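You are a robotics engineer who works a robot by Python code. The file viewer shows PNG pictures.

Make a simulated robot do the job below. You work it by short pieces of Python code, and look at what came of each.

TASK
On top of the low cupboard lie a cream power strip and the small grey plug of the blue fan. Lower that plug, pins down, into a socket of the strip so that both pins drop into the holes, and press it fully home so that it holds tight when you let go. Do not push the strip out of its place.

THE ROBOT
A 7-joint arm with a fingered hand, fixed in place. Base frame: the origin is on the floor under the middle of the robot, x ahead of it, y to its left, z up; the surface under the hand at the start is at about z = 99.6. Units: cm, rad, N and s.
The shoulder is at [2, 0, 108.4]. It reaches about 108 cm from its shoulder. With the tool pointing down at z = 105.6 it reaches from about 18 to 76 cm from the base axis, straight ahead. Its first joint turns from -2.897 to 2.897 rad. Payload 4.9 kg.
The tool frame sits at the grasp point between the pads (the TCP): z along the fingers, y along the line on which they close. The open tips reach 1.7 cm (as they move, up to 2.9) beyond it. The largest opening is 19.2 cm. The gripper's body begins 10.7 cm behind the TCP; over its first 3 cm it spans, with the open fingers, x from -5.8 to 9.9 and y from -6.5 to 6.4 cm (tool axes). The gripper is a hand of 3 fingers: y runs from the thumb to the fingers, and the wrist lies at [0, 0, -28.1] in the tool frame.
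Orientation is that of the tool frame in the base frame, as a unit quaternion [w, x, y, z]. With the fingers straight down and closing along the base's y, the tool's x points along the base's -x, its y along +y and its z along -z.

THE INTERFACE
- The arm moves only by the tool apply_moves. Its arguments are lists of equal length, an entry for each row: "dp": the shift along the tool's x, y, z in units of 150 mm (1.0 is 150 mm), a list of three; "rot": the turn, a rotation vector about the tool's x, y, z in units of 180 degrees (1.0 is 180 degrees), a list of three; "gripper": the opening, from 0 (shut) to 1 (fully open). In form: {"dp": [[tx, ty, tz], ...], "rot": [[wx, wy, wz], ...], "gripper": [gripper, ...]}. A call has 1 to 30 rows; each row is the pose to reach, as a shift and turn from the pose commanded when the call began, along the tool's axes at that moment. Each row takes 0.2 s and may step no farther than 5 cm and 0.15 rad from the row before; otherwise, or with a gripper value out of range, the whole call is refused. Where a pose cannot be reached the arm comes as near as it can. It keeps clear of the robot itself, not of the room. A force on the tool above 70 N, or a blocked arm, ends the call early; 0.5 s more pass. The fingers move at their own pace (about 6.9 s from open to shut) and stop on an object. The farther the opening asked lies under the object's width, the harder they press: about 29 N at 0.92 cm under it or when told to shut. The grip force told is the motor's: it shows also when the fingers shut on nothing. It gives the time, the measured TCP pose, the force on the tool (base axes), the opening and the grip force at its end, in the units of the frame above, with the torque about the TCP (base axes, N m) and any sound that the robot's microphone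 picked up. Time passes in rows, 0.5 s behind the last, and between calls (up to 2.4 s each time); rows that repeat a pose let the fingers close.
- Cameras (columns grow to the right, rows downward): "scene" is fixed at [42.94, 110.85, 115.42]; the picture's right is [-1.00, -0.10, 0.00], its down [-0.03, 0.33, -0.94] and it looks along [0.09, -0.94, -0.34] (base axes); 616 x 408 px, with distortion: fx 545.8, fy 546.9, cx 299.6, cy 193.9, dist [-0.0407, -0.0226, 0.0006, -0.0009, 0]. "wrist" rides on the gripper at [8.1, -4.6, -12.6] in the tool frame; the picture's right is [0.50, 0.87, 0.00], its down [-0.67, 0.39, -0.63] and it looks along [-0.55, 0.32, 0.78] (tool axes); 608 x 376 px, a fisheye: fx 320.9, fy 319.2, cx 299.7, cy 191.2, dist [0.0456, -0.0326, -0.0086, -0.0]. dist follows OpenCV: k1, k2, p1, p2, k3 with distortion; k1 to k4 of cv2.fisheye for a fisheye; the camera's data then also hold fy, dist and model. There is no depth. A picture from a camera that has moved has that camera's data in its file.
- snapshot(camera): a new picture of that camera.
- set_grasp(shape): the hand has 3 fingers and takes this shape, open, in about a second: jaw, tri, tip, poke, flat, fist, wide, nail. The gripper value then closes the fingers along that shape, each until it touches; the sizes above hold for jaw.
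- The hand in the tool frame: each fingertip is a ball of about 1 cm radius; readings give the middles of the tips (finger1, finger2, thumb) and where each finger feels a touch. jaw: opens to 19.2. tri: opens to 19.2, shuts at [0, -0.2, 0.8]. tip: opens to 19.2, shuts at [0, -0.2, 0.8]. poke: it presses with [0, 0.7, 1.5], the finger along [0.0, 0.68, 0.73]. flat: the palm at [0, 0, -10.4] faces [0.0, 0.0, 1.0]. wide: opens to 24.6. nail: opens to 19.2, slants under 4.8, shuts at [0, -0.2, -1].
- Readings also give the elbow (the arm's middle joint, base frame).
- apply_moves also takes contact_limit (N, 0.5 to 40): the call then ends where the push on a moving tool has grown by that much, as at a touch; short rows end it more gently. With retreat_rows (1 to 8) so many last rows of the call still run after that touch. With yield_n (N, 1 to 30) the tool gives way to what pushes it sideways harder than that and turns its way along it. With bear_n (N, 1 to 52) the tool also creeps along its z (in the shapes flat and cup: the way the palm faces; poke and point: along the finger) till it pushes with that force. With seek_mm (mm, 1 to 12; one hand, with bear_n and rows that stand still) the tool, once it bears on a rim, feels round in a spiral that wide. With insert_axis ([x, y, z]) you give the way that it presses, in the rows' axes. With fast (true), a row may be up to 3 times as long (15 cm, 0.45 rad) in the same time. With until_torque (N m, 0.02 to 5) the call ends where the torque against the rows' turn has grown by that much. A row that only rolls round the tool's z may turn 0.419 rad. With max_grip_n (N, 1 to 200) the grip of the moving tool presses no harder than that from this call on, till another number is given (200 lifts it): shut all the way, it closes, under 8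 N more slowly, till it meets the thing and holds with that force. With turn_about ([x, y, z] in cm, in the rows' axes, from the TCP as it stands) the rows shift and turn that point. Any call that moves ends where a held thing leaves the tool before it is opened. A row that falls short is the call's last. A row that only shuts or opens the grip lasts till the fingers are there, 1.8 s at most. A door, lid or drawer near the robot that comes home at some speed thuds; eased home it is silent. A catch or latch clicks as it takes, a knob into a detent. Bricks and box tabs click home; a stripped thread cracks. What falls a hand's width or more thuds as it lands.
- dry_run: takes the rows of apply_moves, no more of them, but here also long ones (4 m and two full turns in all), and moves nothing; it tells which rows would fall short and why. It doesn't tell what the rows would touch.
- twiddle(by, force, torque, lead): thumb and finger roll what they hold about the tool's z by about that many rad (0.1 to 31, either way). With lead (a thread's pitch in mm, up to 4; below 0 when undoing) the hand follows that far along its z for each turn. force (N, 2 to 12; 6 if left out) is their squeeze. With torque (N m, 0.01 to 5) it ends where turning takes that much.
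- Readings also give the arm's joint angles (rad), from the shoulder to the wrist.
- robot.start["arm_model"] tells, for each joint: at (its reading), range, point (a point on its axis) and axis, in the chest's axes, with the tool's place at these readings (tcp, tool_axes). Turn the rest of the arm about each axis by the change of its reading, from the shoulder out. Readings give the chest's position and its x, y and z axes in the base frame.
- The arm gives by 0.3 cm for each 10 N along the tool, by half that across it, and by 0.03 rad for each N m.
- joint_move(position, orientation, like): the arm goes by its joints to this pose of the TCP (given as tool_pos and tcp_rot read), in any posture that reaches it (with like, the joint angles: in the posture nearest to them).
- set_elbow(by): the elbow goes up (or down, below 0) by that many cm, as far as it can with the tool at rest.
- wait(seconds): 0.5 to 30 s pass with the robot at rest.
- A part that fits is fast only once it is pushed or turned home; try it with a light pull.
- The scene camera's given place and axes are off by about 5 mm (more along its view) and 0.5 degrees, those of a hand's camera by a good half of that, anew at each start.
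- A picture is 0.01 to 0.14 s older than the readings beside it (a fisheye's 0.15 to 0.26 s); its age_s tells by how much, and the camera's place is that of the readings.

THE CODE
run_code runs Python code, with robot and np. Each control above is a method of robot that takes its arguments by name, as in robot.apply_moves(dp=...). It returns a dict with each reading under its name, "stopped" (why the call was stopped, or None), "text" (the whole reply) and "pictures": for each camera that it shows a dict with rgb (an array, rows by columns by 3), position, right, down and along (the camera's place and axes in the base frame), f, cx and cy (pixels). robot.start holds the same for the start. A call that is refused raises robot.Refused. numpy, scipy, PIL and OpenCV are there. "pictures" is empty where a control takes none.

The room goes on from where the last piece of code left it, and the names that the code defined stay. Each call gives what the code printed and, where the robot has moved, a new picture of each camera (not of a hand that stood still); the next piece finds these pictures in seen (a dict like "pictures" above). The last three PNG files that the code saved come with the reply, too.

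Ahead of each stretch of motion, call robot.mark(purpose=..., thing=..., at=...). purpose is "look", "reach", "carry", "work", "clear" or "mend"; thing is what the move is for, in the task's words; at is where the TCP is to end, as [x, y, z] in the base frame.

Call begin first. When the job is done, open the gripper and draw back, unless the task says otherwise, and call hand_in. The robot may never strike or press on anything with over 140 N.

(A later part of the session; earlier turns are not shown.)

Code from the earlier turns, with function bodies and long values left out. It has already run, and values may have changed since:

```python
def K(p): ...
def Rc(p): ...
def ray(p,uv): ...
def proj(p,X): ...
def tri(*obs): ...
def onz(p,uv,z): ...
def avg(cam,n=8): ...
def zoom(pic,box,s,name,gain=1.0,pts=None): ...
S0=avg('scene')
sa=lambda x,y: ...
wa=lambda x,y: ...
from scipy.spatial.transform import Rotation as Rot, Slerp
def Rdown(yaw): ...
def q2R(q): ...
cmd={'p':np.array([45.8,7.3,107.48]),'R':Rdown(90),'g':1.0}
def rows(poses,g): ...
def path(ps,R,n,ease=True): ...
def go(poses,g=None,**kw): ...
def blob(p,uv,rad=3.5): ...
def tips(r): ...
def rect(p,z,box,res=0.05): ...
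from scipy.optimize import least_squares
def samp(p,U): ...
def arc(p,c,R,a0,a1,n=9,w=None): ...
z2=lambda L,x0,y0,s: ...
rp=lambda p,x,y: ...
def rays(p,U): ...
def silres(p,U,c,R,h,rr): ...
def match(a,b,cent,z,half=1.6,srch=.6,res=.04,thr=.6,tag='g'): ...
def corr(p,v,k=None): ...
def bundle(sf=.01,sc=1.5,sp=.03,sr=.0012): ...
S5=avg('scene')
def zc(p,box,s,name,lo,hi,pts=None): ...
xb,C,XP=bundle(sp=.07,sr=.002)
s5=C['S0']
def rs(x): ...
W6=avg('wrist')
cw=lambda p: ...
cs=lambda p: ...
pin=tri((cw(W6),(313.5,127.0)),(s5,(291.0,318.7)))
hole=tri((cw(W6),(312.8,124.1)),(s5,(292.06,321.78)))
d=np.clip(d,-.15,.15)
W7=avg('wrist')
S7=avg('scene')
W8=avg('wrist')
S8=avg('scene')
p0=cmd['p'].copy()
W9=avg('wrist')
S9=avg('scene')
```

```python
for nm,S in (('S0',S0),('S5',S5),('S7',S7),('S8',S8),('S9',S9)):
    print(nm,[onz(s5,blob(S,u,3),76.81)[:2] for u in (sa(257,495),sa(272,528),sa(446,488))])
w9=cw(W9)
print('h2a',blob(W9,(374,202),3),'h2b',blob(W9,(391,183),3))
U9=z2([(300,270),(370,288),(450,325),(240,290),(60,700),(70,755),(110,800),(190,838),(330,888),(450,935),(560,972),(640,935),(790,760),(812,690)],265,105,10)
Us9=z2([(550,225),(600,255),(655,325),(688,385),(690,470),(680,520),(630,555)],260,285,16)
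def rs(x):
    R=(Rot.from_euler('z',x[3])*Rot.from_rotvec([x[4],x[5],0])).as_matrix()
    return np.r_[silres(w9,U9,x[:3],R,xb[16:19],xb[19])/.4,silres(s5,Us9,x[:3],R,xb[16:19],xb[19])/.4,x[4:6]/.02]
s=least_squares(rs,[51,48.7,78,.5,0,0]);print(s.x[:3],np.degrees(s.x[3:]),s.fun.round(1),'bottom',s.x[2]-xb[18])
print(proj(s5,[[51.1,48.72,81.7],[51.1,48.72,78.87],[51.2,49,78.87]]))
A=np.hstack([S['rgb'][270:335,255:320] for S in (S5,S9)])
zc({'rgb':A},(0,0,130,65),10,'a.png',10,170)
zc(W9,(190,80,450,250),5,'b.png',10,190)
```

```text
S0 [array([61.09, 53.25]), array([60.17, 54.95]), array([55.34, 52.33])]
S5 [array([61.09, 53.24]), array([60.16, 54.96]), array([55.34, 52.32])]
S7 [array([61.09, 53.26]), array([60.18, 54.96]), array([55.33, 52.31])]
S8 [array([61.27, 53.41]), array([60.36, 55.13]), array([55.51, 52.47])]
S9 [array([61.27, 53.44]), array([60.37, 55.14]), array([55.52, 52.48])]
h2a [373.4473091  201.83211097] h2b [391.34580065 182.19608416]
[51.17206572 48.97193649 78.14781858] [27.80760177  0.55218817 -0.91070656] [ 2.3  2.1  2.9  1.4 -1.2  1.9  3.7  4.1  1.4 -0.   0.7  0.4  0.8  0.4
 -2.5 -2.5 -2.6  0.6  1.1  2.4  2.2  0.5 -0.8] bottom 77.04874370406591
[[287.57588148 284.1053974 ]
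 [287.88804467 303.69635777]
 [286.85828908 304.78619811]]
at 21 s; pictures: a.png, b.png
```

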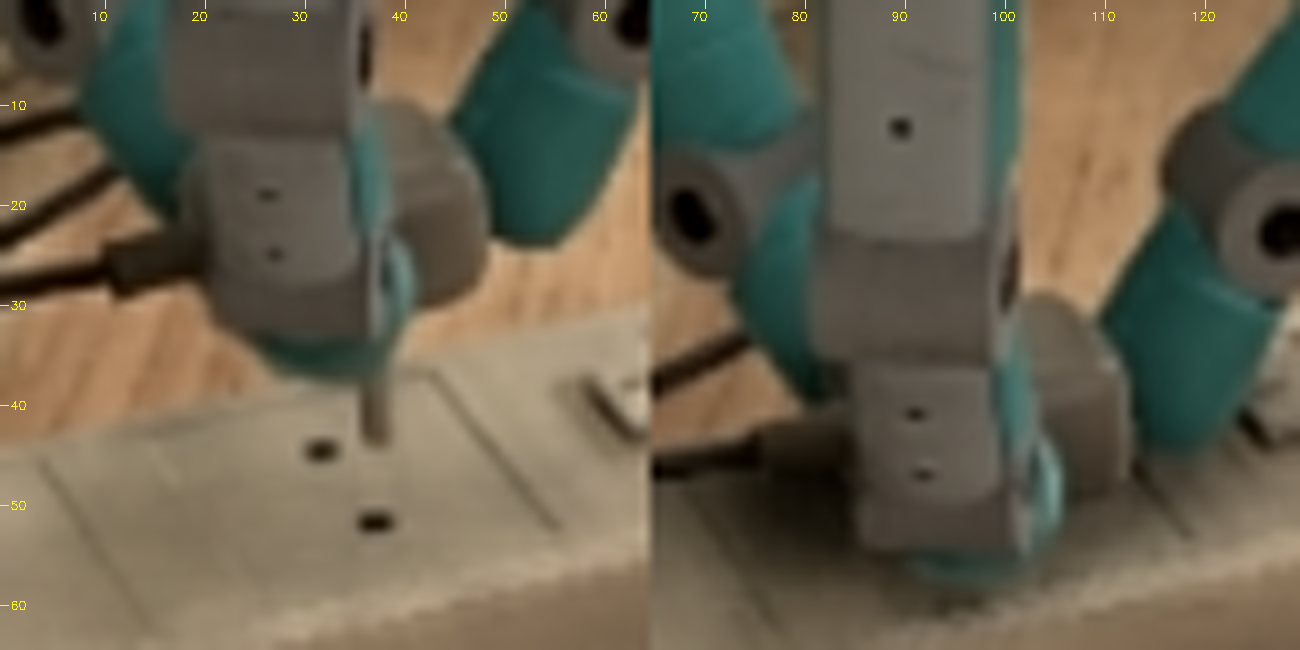

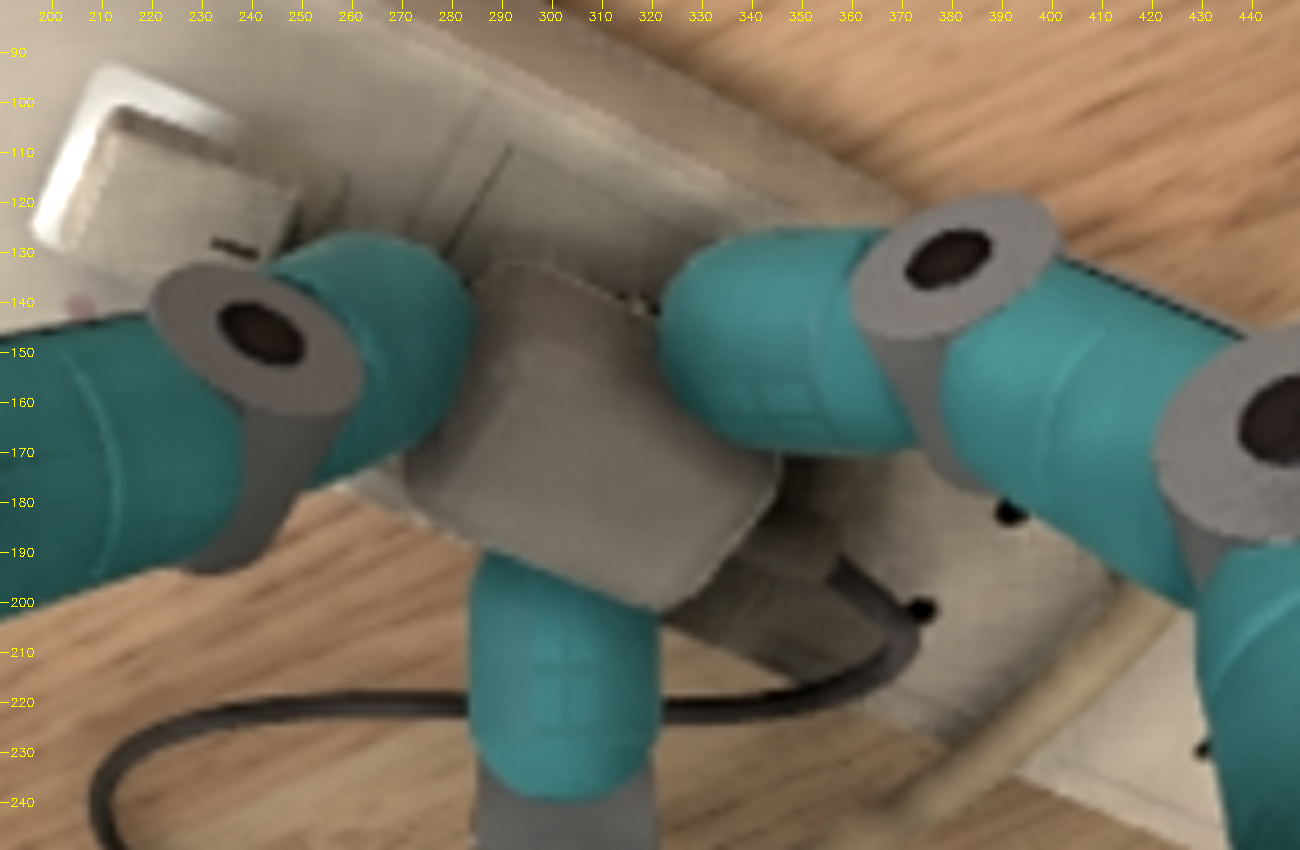

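```python
robot.mark(purpose='work',thing='small grey plug, pressed fully home',at=[50.9,49.05,78.6])
p0=cmd['p'].copy();print(p0)
r10=r=go([(p0+np.array([-.1,-.2,-.65])*u,cmd['R']) for u in (.25,.5,.75,1,1,1)],0.0,contact_limit=15)
W10=avg('wrist');S10=avg('scene')
zc(W10,(265,105,365,205),10,'a.png',10,170)
zc(S10,(260,285,320,340),16,'c.png',10,160)
print([onz(s5,blob(S10,u,3),76.81)[:2] for u in (sa(257,495),sa(272,528),sa(446,488))])
```

```text
[50.71 48.81 77.28]
t: 22.1
tool_pos: [50.96, 49.05, 78.6]
tcp_rot: [0.003, 0.516, 0.857, 0.008]
ft_force: [-4.5, -5.5, 35.8]
mean force: [-5.19, -5.87, 35.66]
moment: [0.0, -0.08, 0.01]
opening: 3.1
grip_force: 28.8
shape: jaw
fingertips: [[1.88, 0.9, 0.56], [-1.84, 0.83, 0.62], [0.04, -2.27, 0.59]]
touch: [[1.27, 0.9, 0.61], [-1.31, 0.92, 0.63], [0.04, -1.59, 0.65]]
joint angles: [-0.887, 0.808, 0.272, 1.058, -0.005, 0.99, 0.401]
elbow: [21.44, 23.78, 125.85]
joints allow a turn about the tool's z of: [2.618, -3.316]
chest position: [-0.08, -0.09, 108.4]
chest axes: [[1.0, -0.0004, 0.0005], [0.0004, 1.0, 0.0004], [-0.0005, -0.0004, 1.0]]
[array([61.28, 53.44]), array([60.37, 55.14]), array([55.52, 52.48])]
at 22 s; pictures: scene, wrist, a.png, c.png
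```

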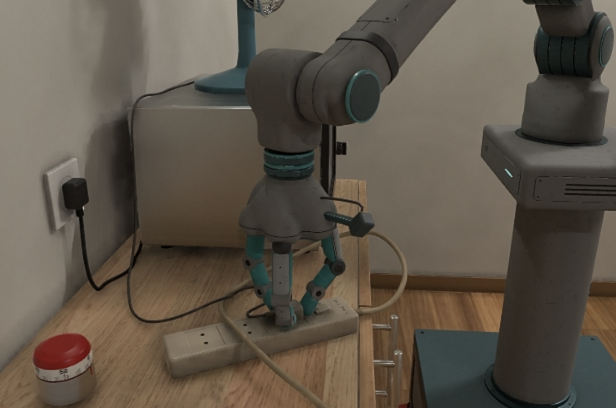

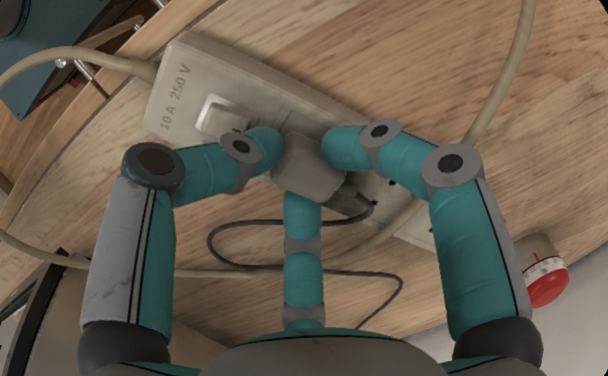

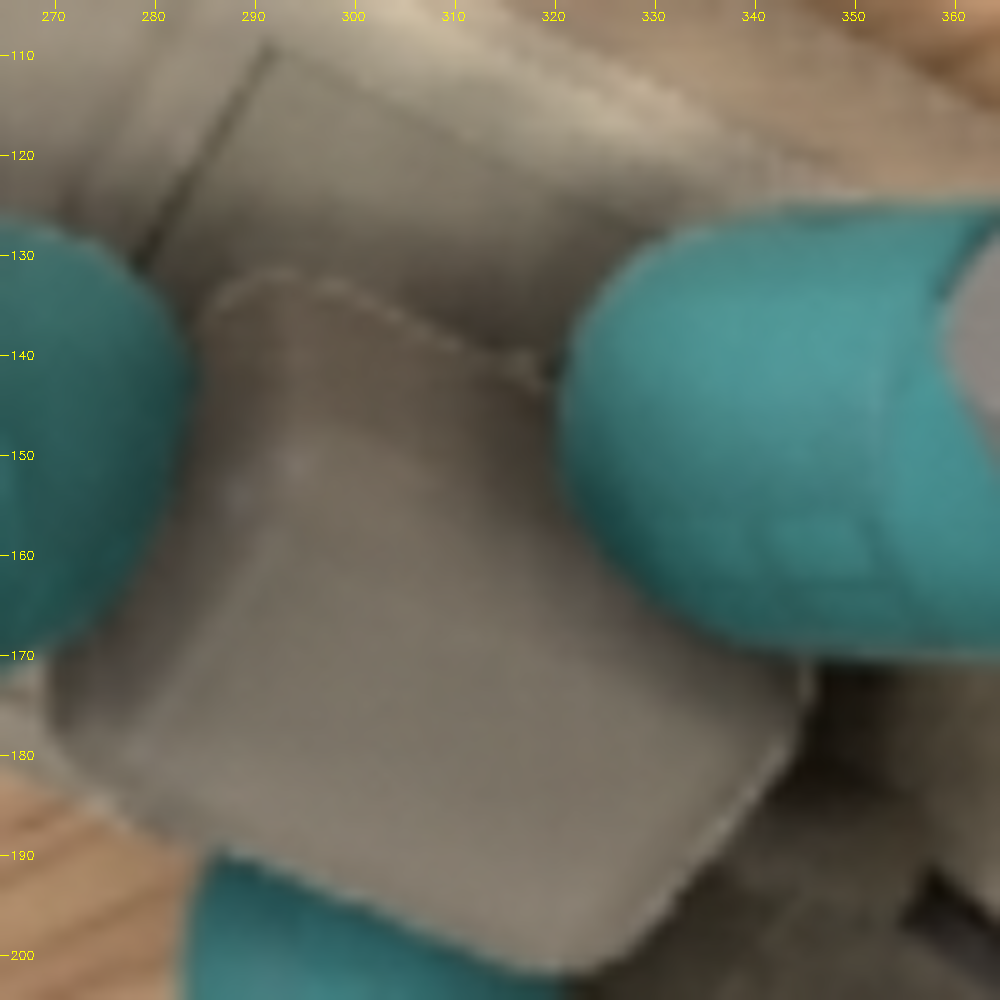

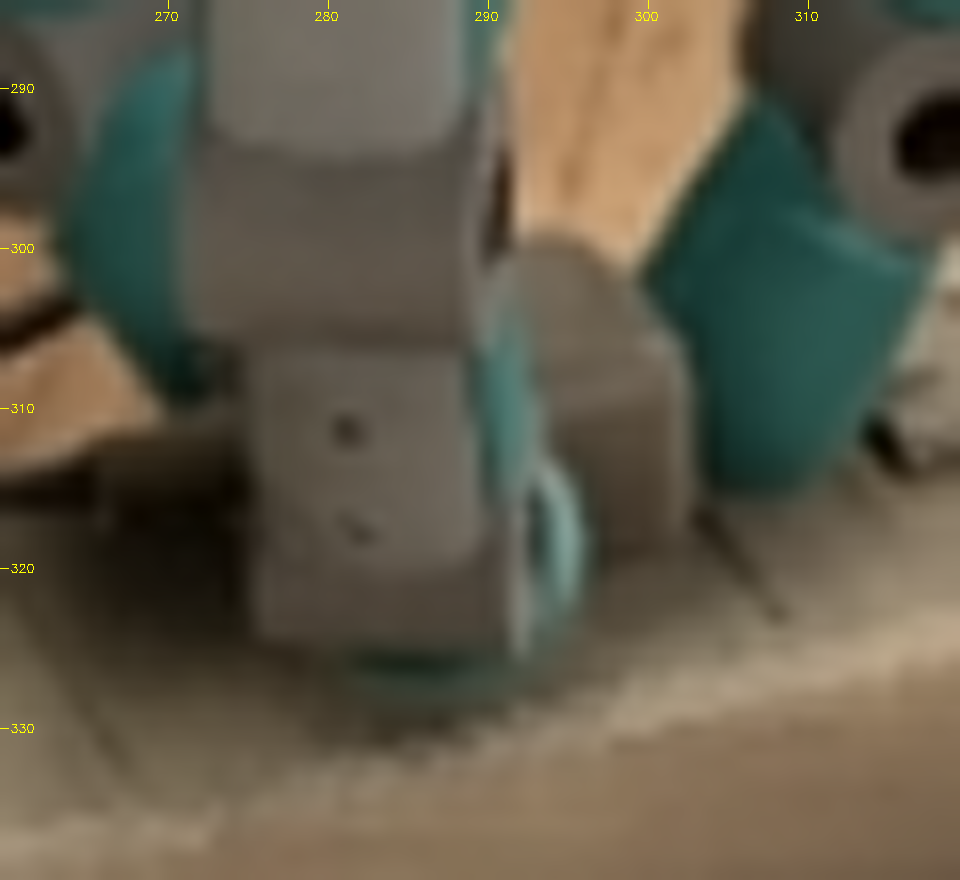

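```python
robot.mark(purpose='work',thing='small grey plug, light pull to check that it holds',at=[50.95,49.05,79.1])
p0=cmd['p'].copy();p1=np.array([50.92,49.02,79.15])
r11=r=go([(p0+(p1-p0)*u,cmd['R']) for u in (.2,.45,.7,.86,.94,1,1,1)],0.0)
W11=avg('wrist');S11=avg('scene')
zc(W11,(265,105,365,205),10,'a.png',10,170)
zc(S11,(260,285,320,340),16,'c.png',10,160)
print([onz(s5,blob(S11,u,3),76.81)[:2] for u in (sa(257,495),sa(272,528),sa(446,488))])
```

```text
t: 23.8
tool_pos: [51.03, 49.19, 79.04]
tcp_rot: [0.001, 0.516, 0.856, 0.001]
ft_force: [0.0, 0.8, -1.6]
mean force: [0.54, 0.16, -2.35]
moment: [0.08, -0.13, 0.02]
opening: 3.06
grip_force: 29.2
shape: jaw
fingertips: [[1.88, 0.9, 0.56], [-1.84, 0.83, 0.62], [0.04, -2.27, 0.59]]
touch: [[1.22, 0.83, 0.61], [-1.34, 0.9, 0.55], [0.02, -1.69, 0.68]]
joint angles: [-0.887, 0.815, 0.262, 1.044, -0.002, 1.018, 0.401]
elbow: [21.41, 24.0, 126.32]
joints allow a turn about the tool's z of: [2.618, -3.316]
chest position: [-0.03, -0.04, 108.4]
chest axes: [[1.0, -0.0004, -0.0001], [0.0004, 1.0, -0.0001], [0.0001, 0.0001, 1.0]]
[array([61.34, 53.3 ]), array([60.44, 55.02]), array([55.6 , 52.29])]
at 24 s; pictures: scene, wrist, a.png, c.png
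```

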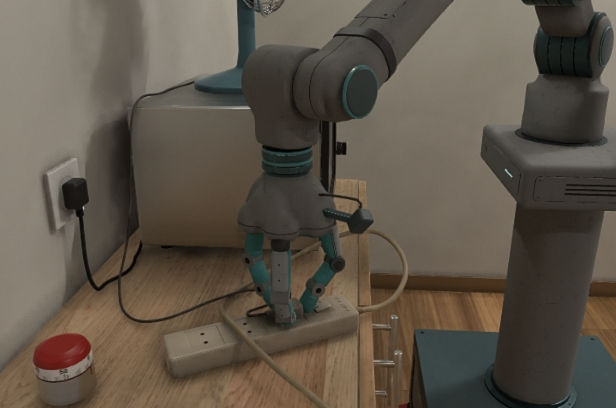

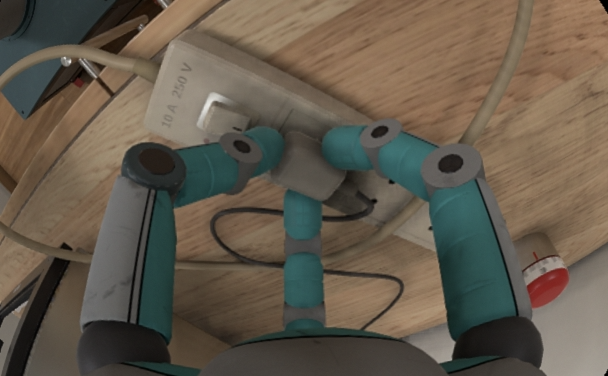

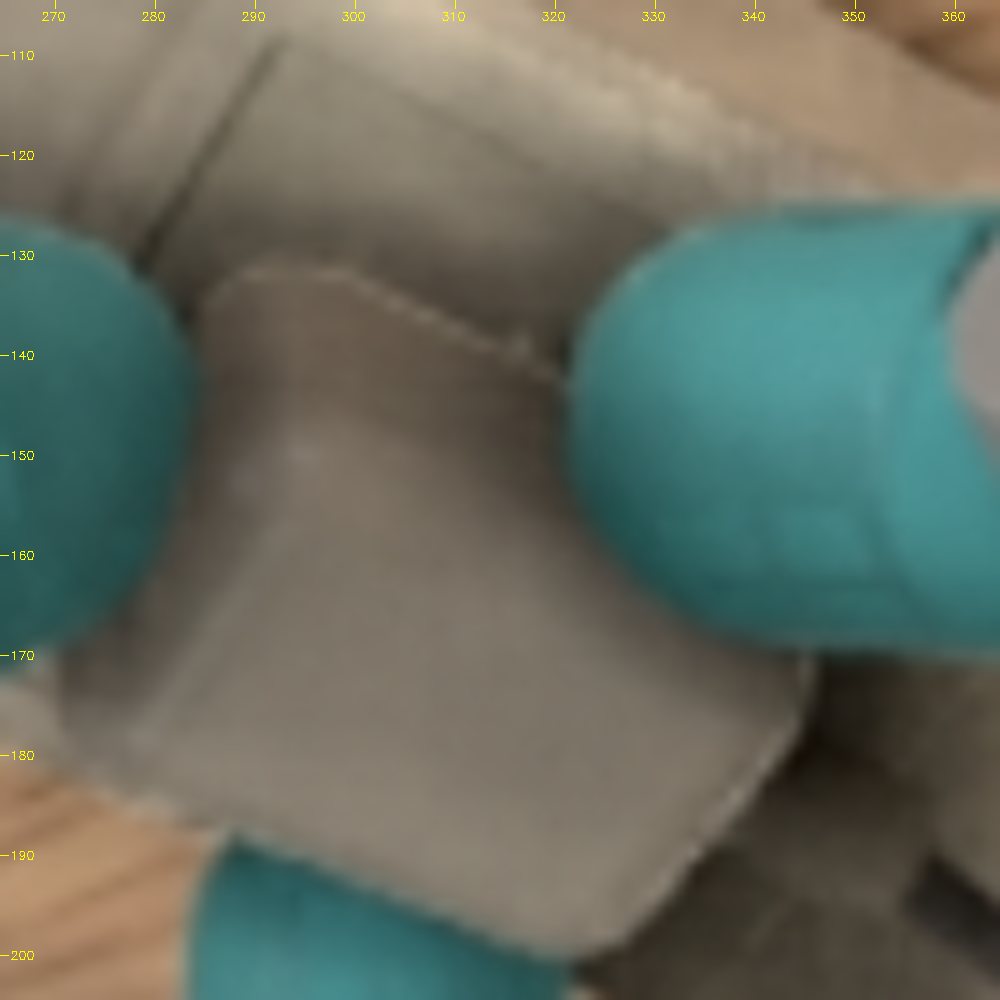

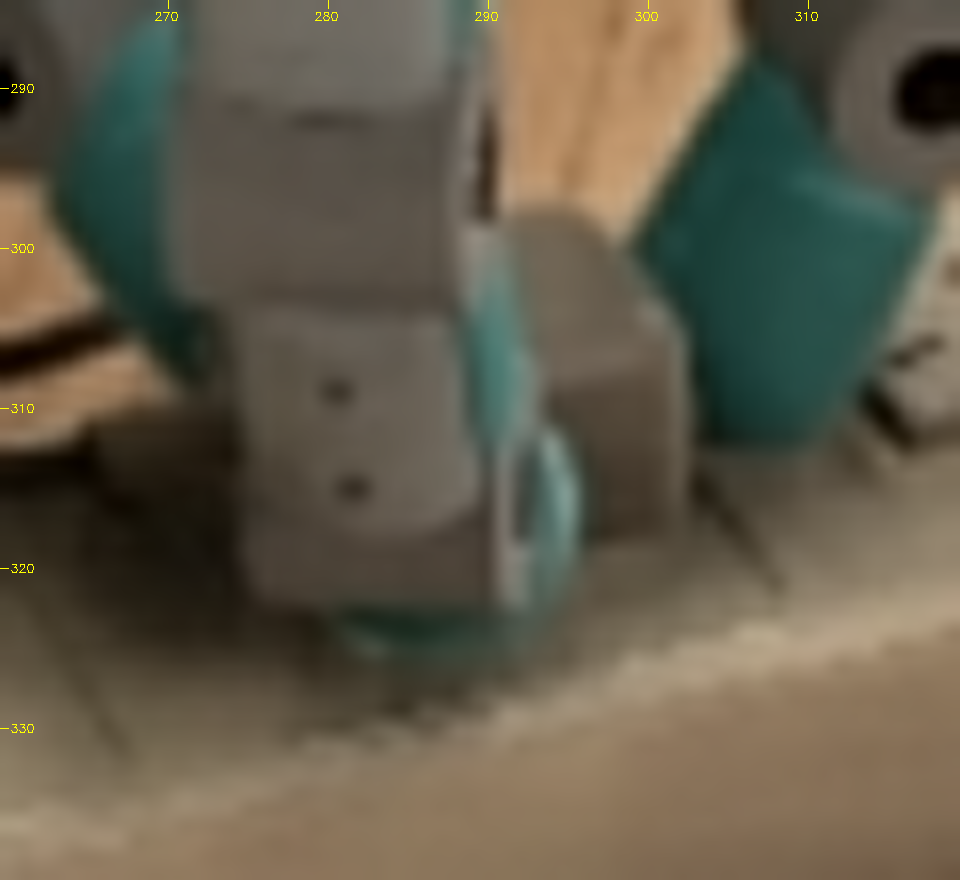

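```python
robot.mark(purpose='clear',thing='small grey plug',at=[49,47.5,93])
p1=np.array([50.92,49.02,78.8]);R=cmd['R']
poses=[(p1+[0,0,.15],R),(p1,R),(p1,R)]+[(p1+[0,0,z],R) for z in (.25,.8,1.7,3)]+[(p1+np.array(d),R) for d in ([-.1,-.1,4.8],[-.4,-.3,7],[-.8,-.6,9.3],[-1.3,-1,11.5],[-1.7,-1.35,13.2],[-1.9,-1.5,14.2])]
g=[0,0,.205,.205,.205,.22,.25]+[.3]*6
r12=r=go(poses,g)
W12=avg('wrist');S12=avg('scene')
zc(W12,(220,20,400,150),6,'a.png',10,220)
zc(S12,(235,275,365,350),10,'c.png',10,180)
print([onz(s5,blob(S12,u,3),76.81)[:2] for u in (sa(257,495),sa(272,528),sa(446,488))])
```

```text
t: 27.5
tool_pos: [49.16, 47.57, 92.85]
tcp_rot: [0.0, 0.516, 0.856, 0.001]
ft_force: [-0.3, -0.3, -0.2]
moment: [0.0, 0.01, 0.02]
opening: 5.76
grip_force: 0.0
shape: jaw
fingertips: [[3.32, 1.87, 0.82], [-3.26, 1.89, 0.76], [-0.02, -3.83, 0.75]]
joint angles: [-0.894, 0.593, 0.22, 1.14, 0.0, 1.189, 0.407]
elbow: [18.34, 20.45, 132.85]
joints allow a turn about the tool's z of: [2.618, -3.316]
chest position: [-0.03, -0.05, 108.4]
chest axes: [[1.0, -0.0004, -0.0001], [0.0004, 1.0, -0.0001], [0.0001, 0.0001, 1.0]]
[array([61.29, 53.43]), array([60.38, 55.12]), array([55.56, 52.46])]
at 28 s; pictures: scene, wrist, a.png, c.png
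```

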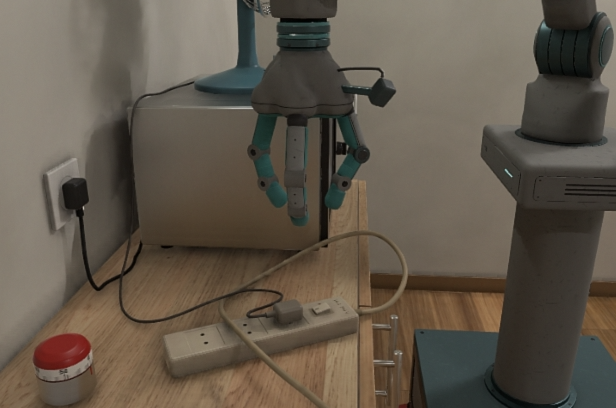

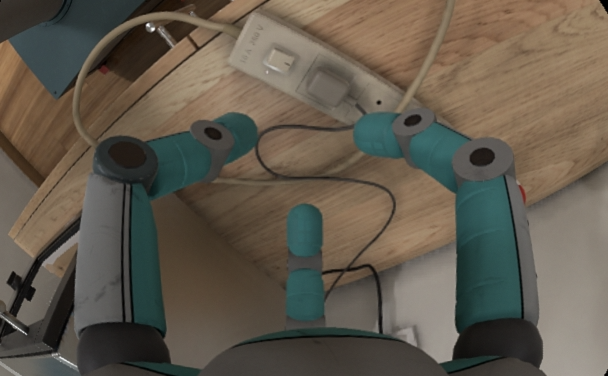

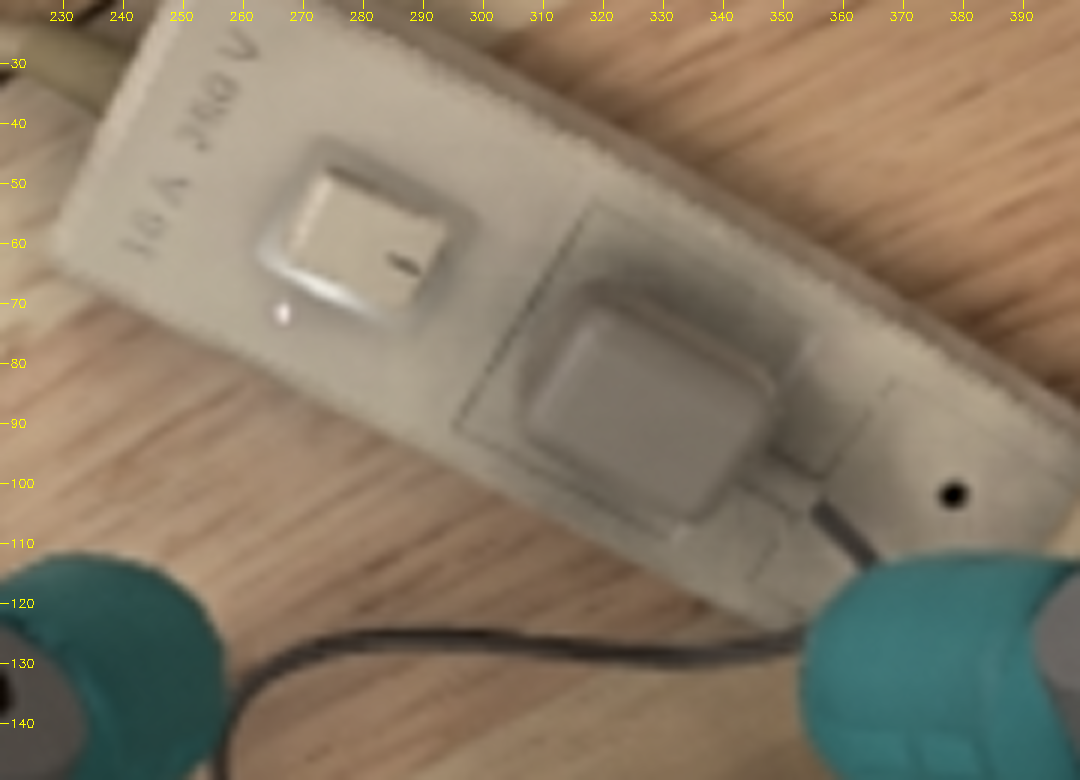

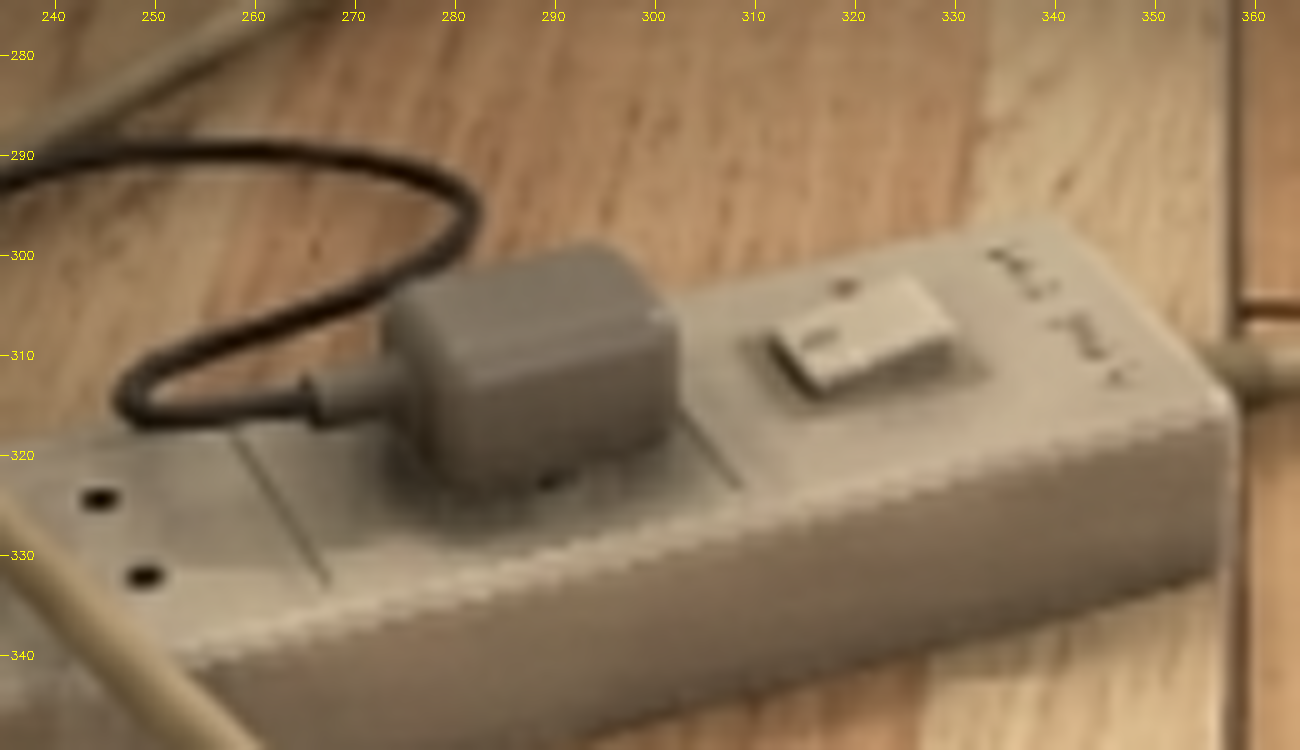

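```python
Us=z2([(590,243),(520,256),(410,286),(383,325),(435,460),(480,489),(600,463),(660,442),(679,400),(678,335),(640,275)],235,275,10)
sh=np.array([.21,.15,0]);c0=(XP['h1a']+XP['h1b'])/2+sh
R=Rot.from_euler('z',np.radians(28.7)).as_matrix()
s=least_squares(lambda x:np.r_[silres(s5,Us,c0+x,R,xb[16:19],xb[19])/.4,x[:2]/.04],[0,0,1.1]);print(s.x,'gap',s.x[2]-xb[18],s.fun.round(1))
zc({'rgb':np.hstack([S['rgb'][290:325,305:345] for S in (S0,S12)])},(0,0,80,35),14,'a.png',20,190)
```

```text
[-0.02569739 -0.0092085   1.12545536] gap 0.026380478369374405 [-0.2  0.2 -0.7 -0.5 -2.9 -0.   0.6 -0.2 -0.8 -0.9 -0.8 -0.6 -0.2]
at 28 s; pictures: a.png
```

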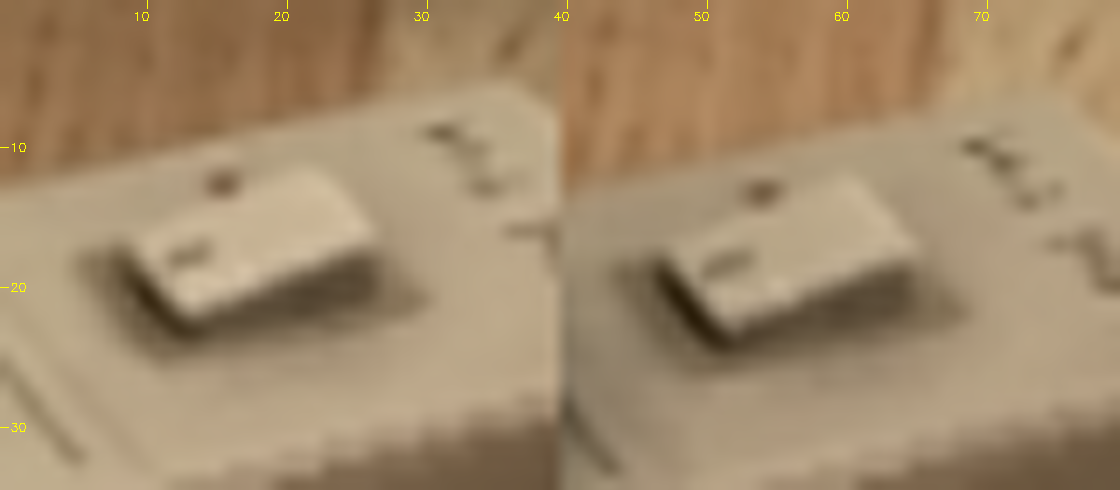

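Request:
hand_in()

```text
Handed in.
```

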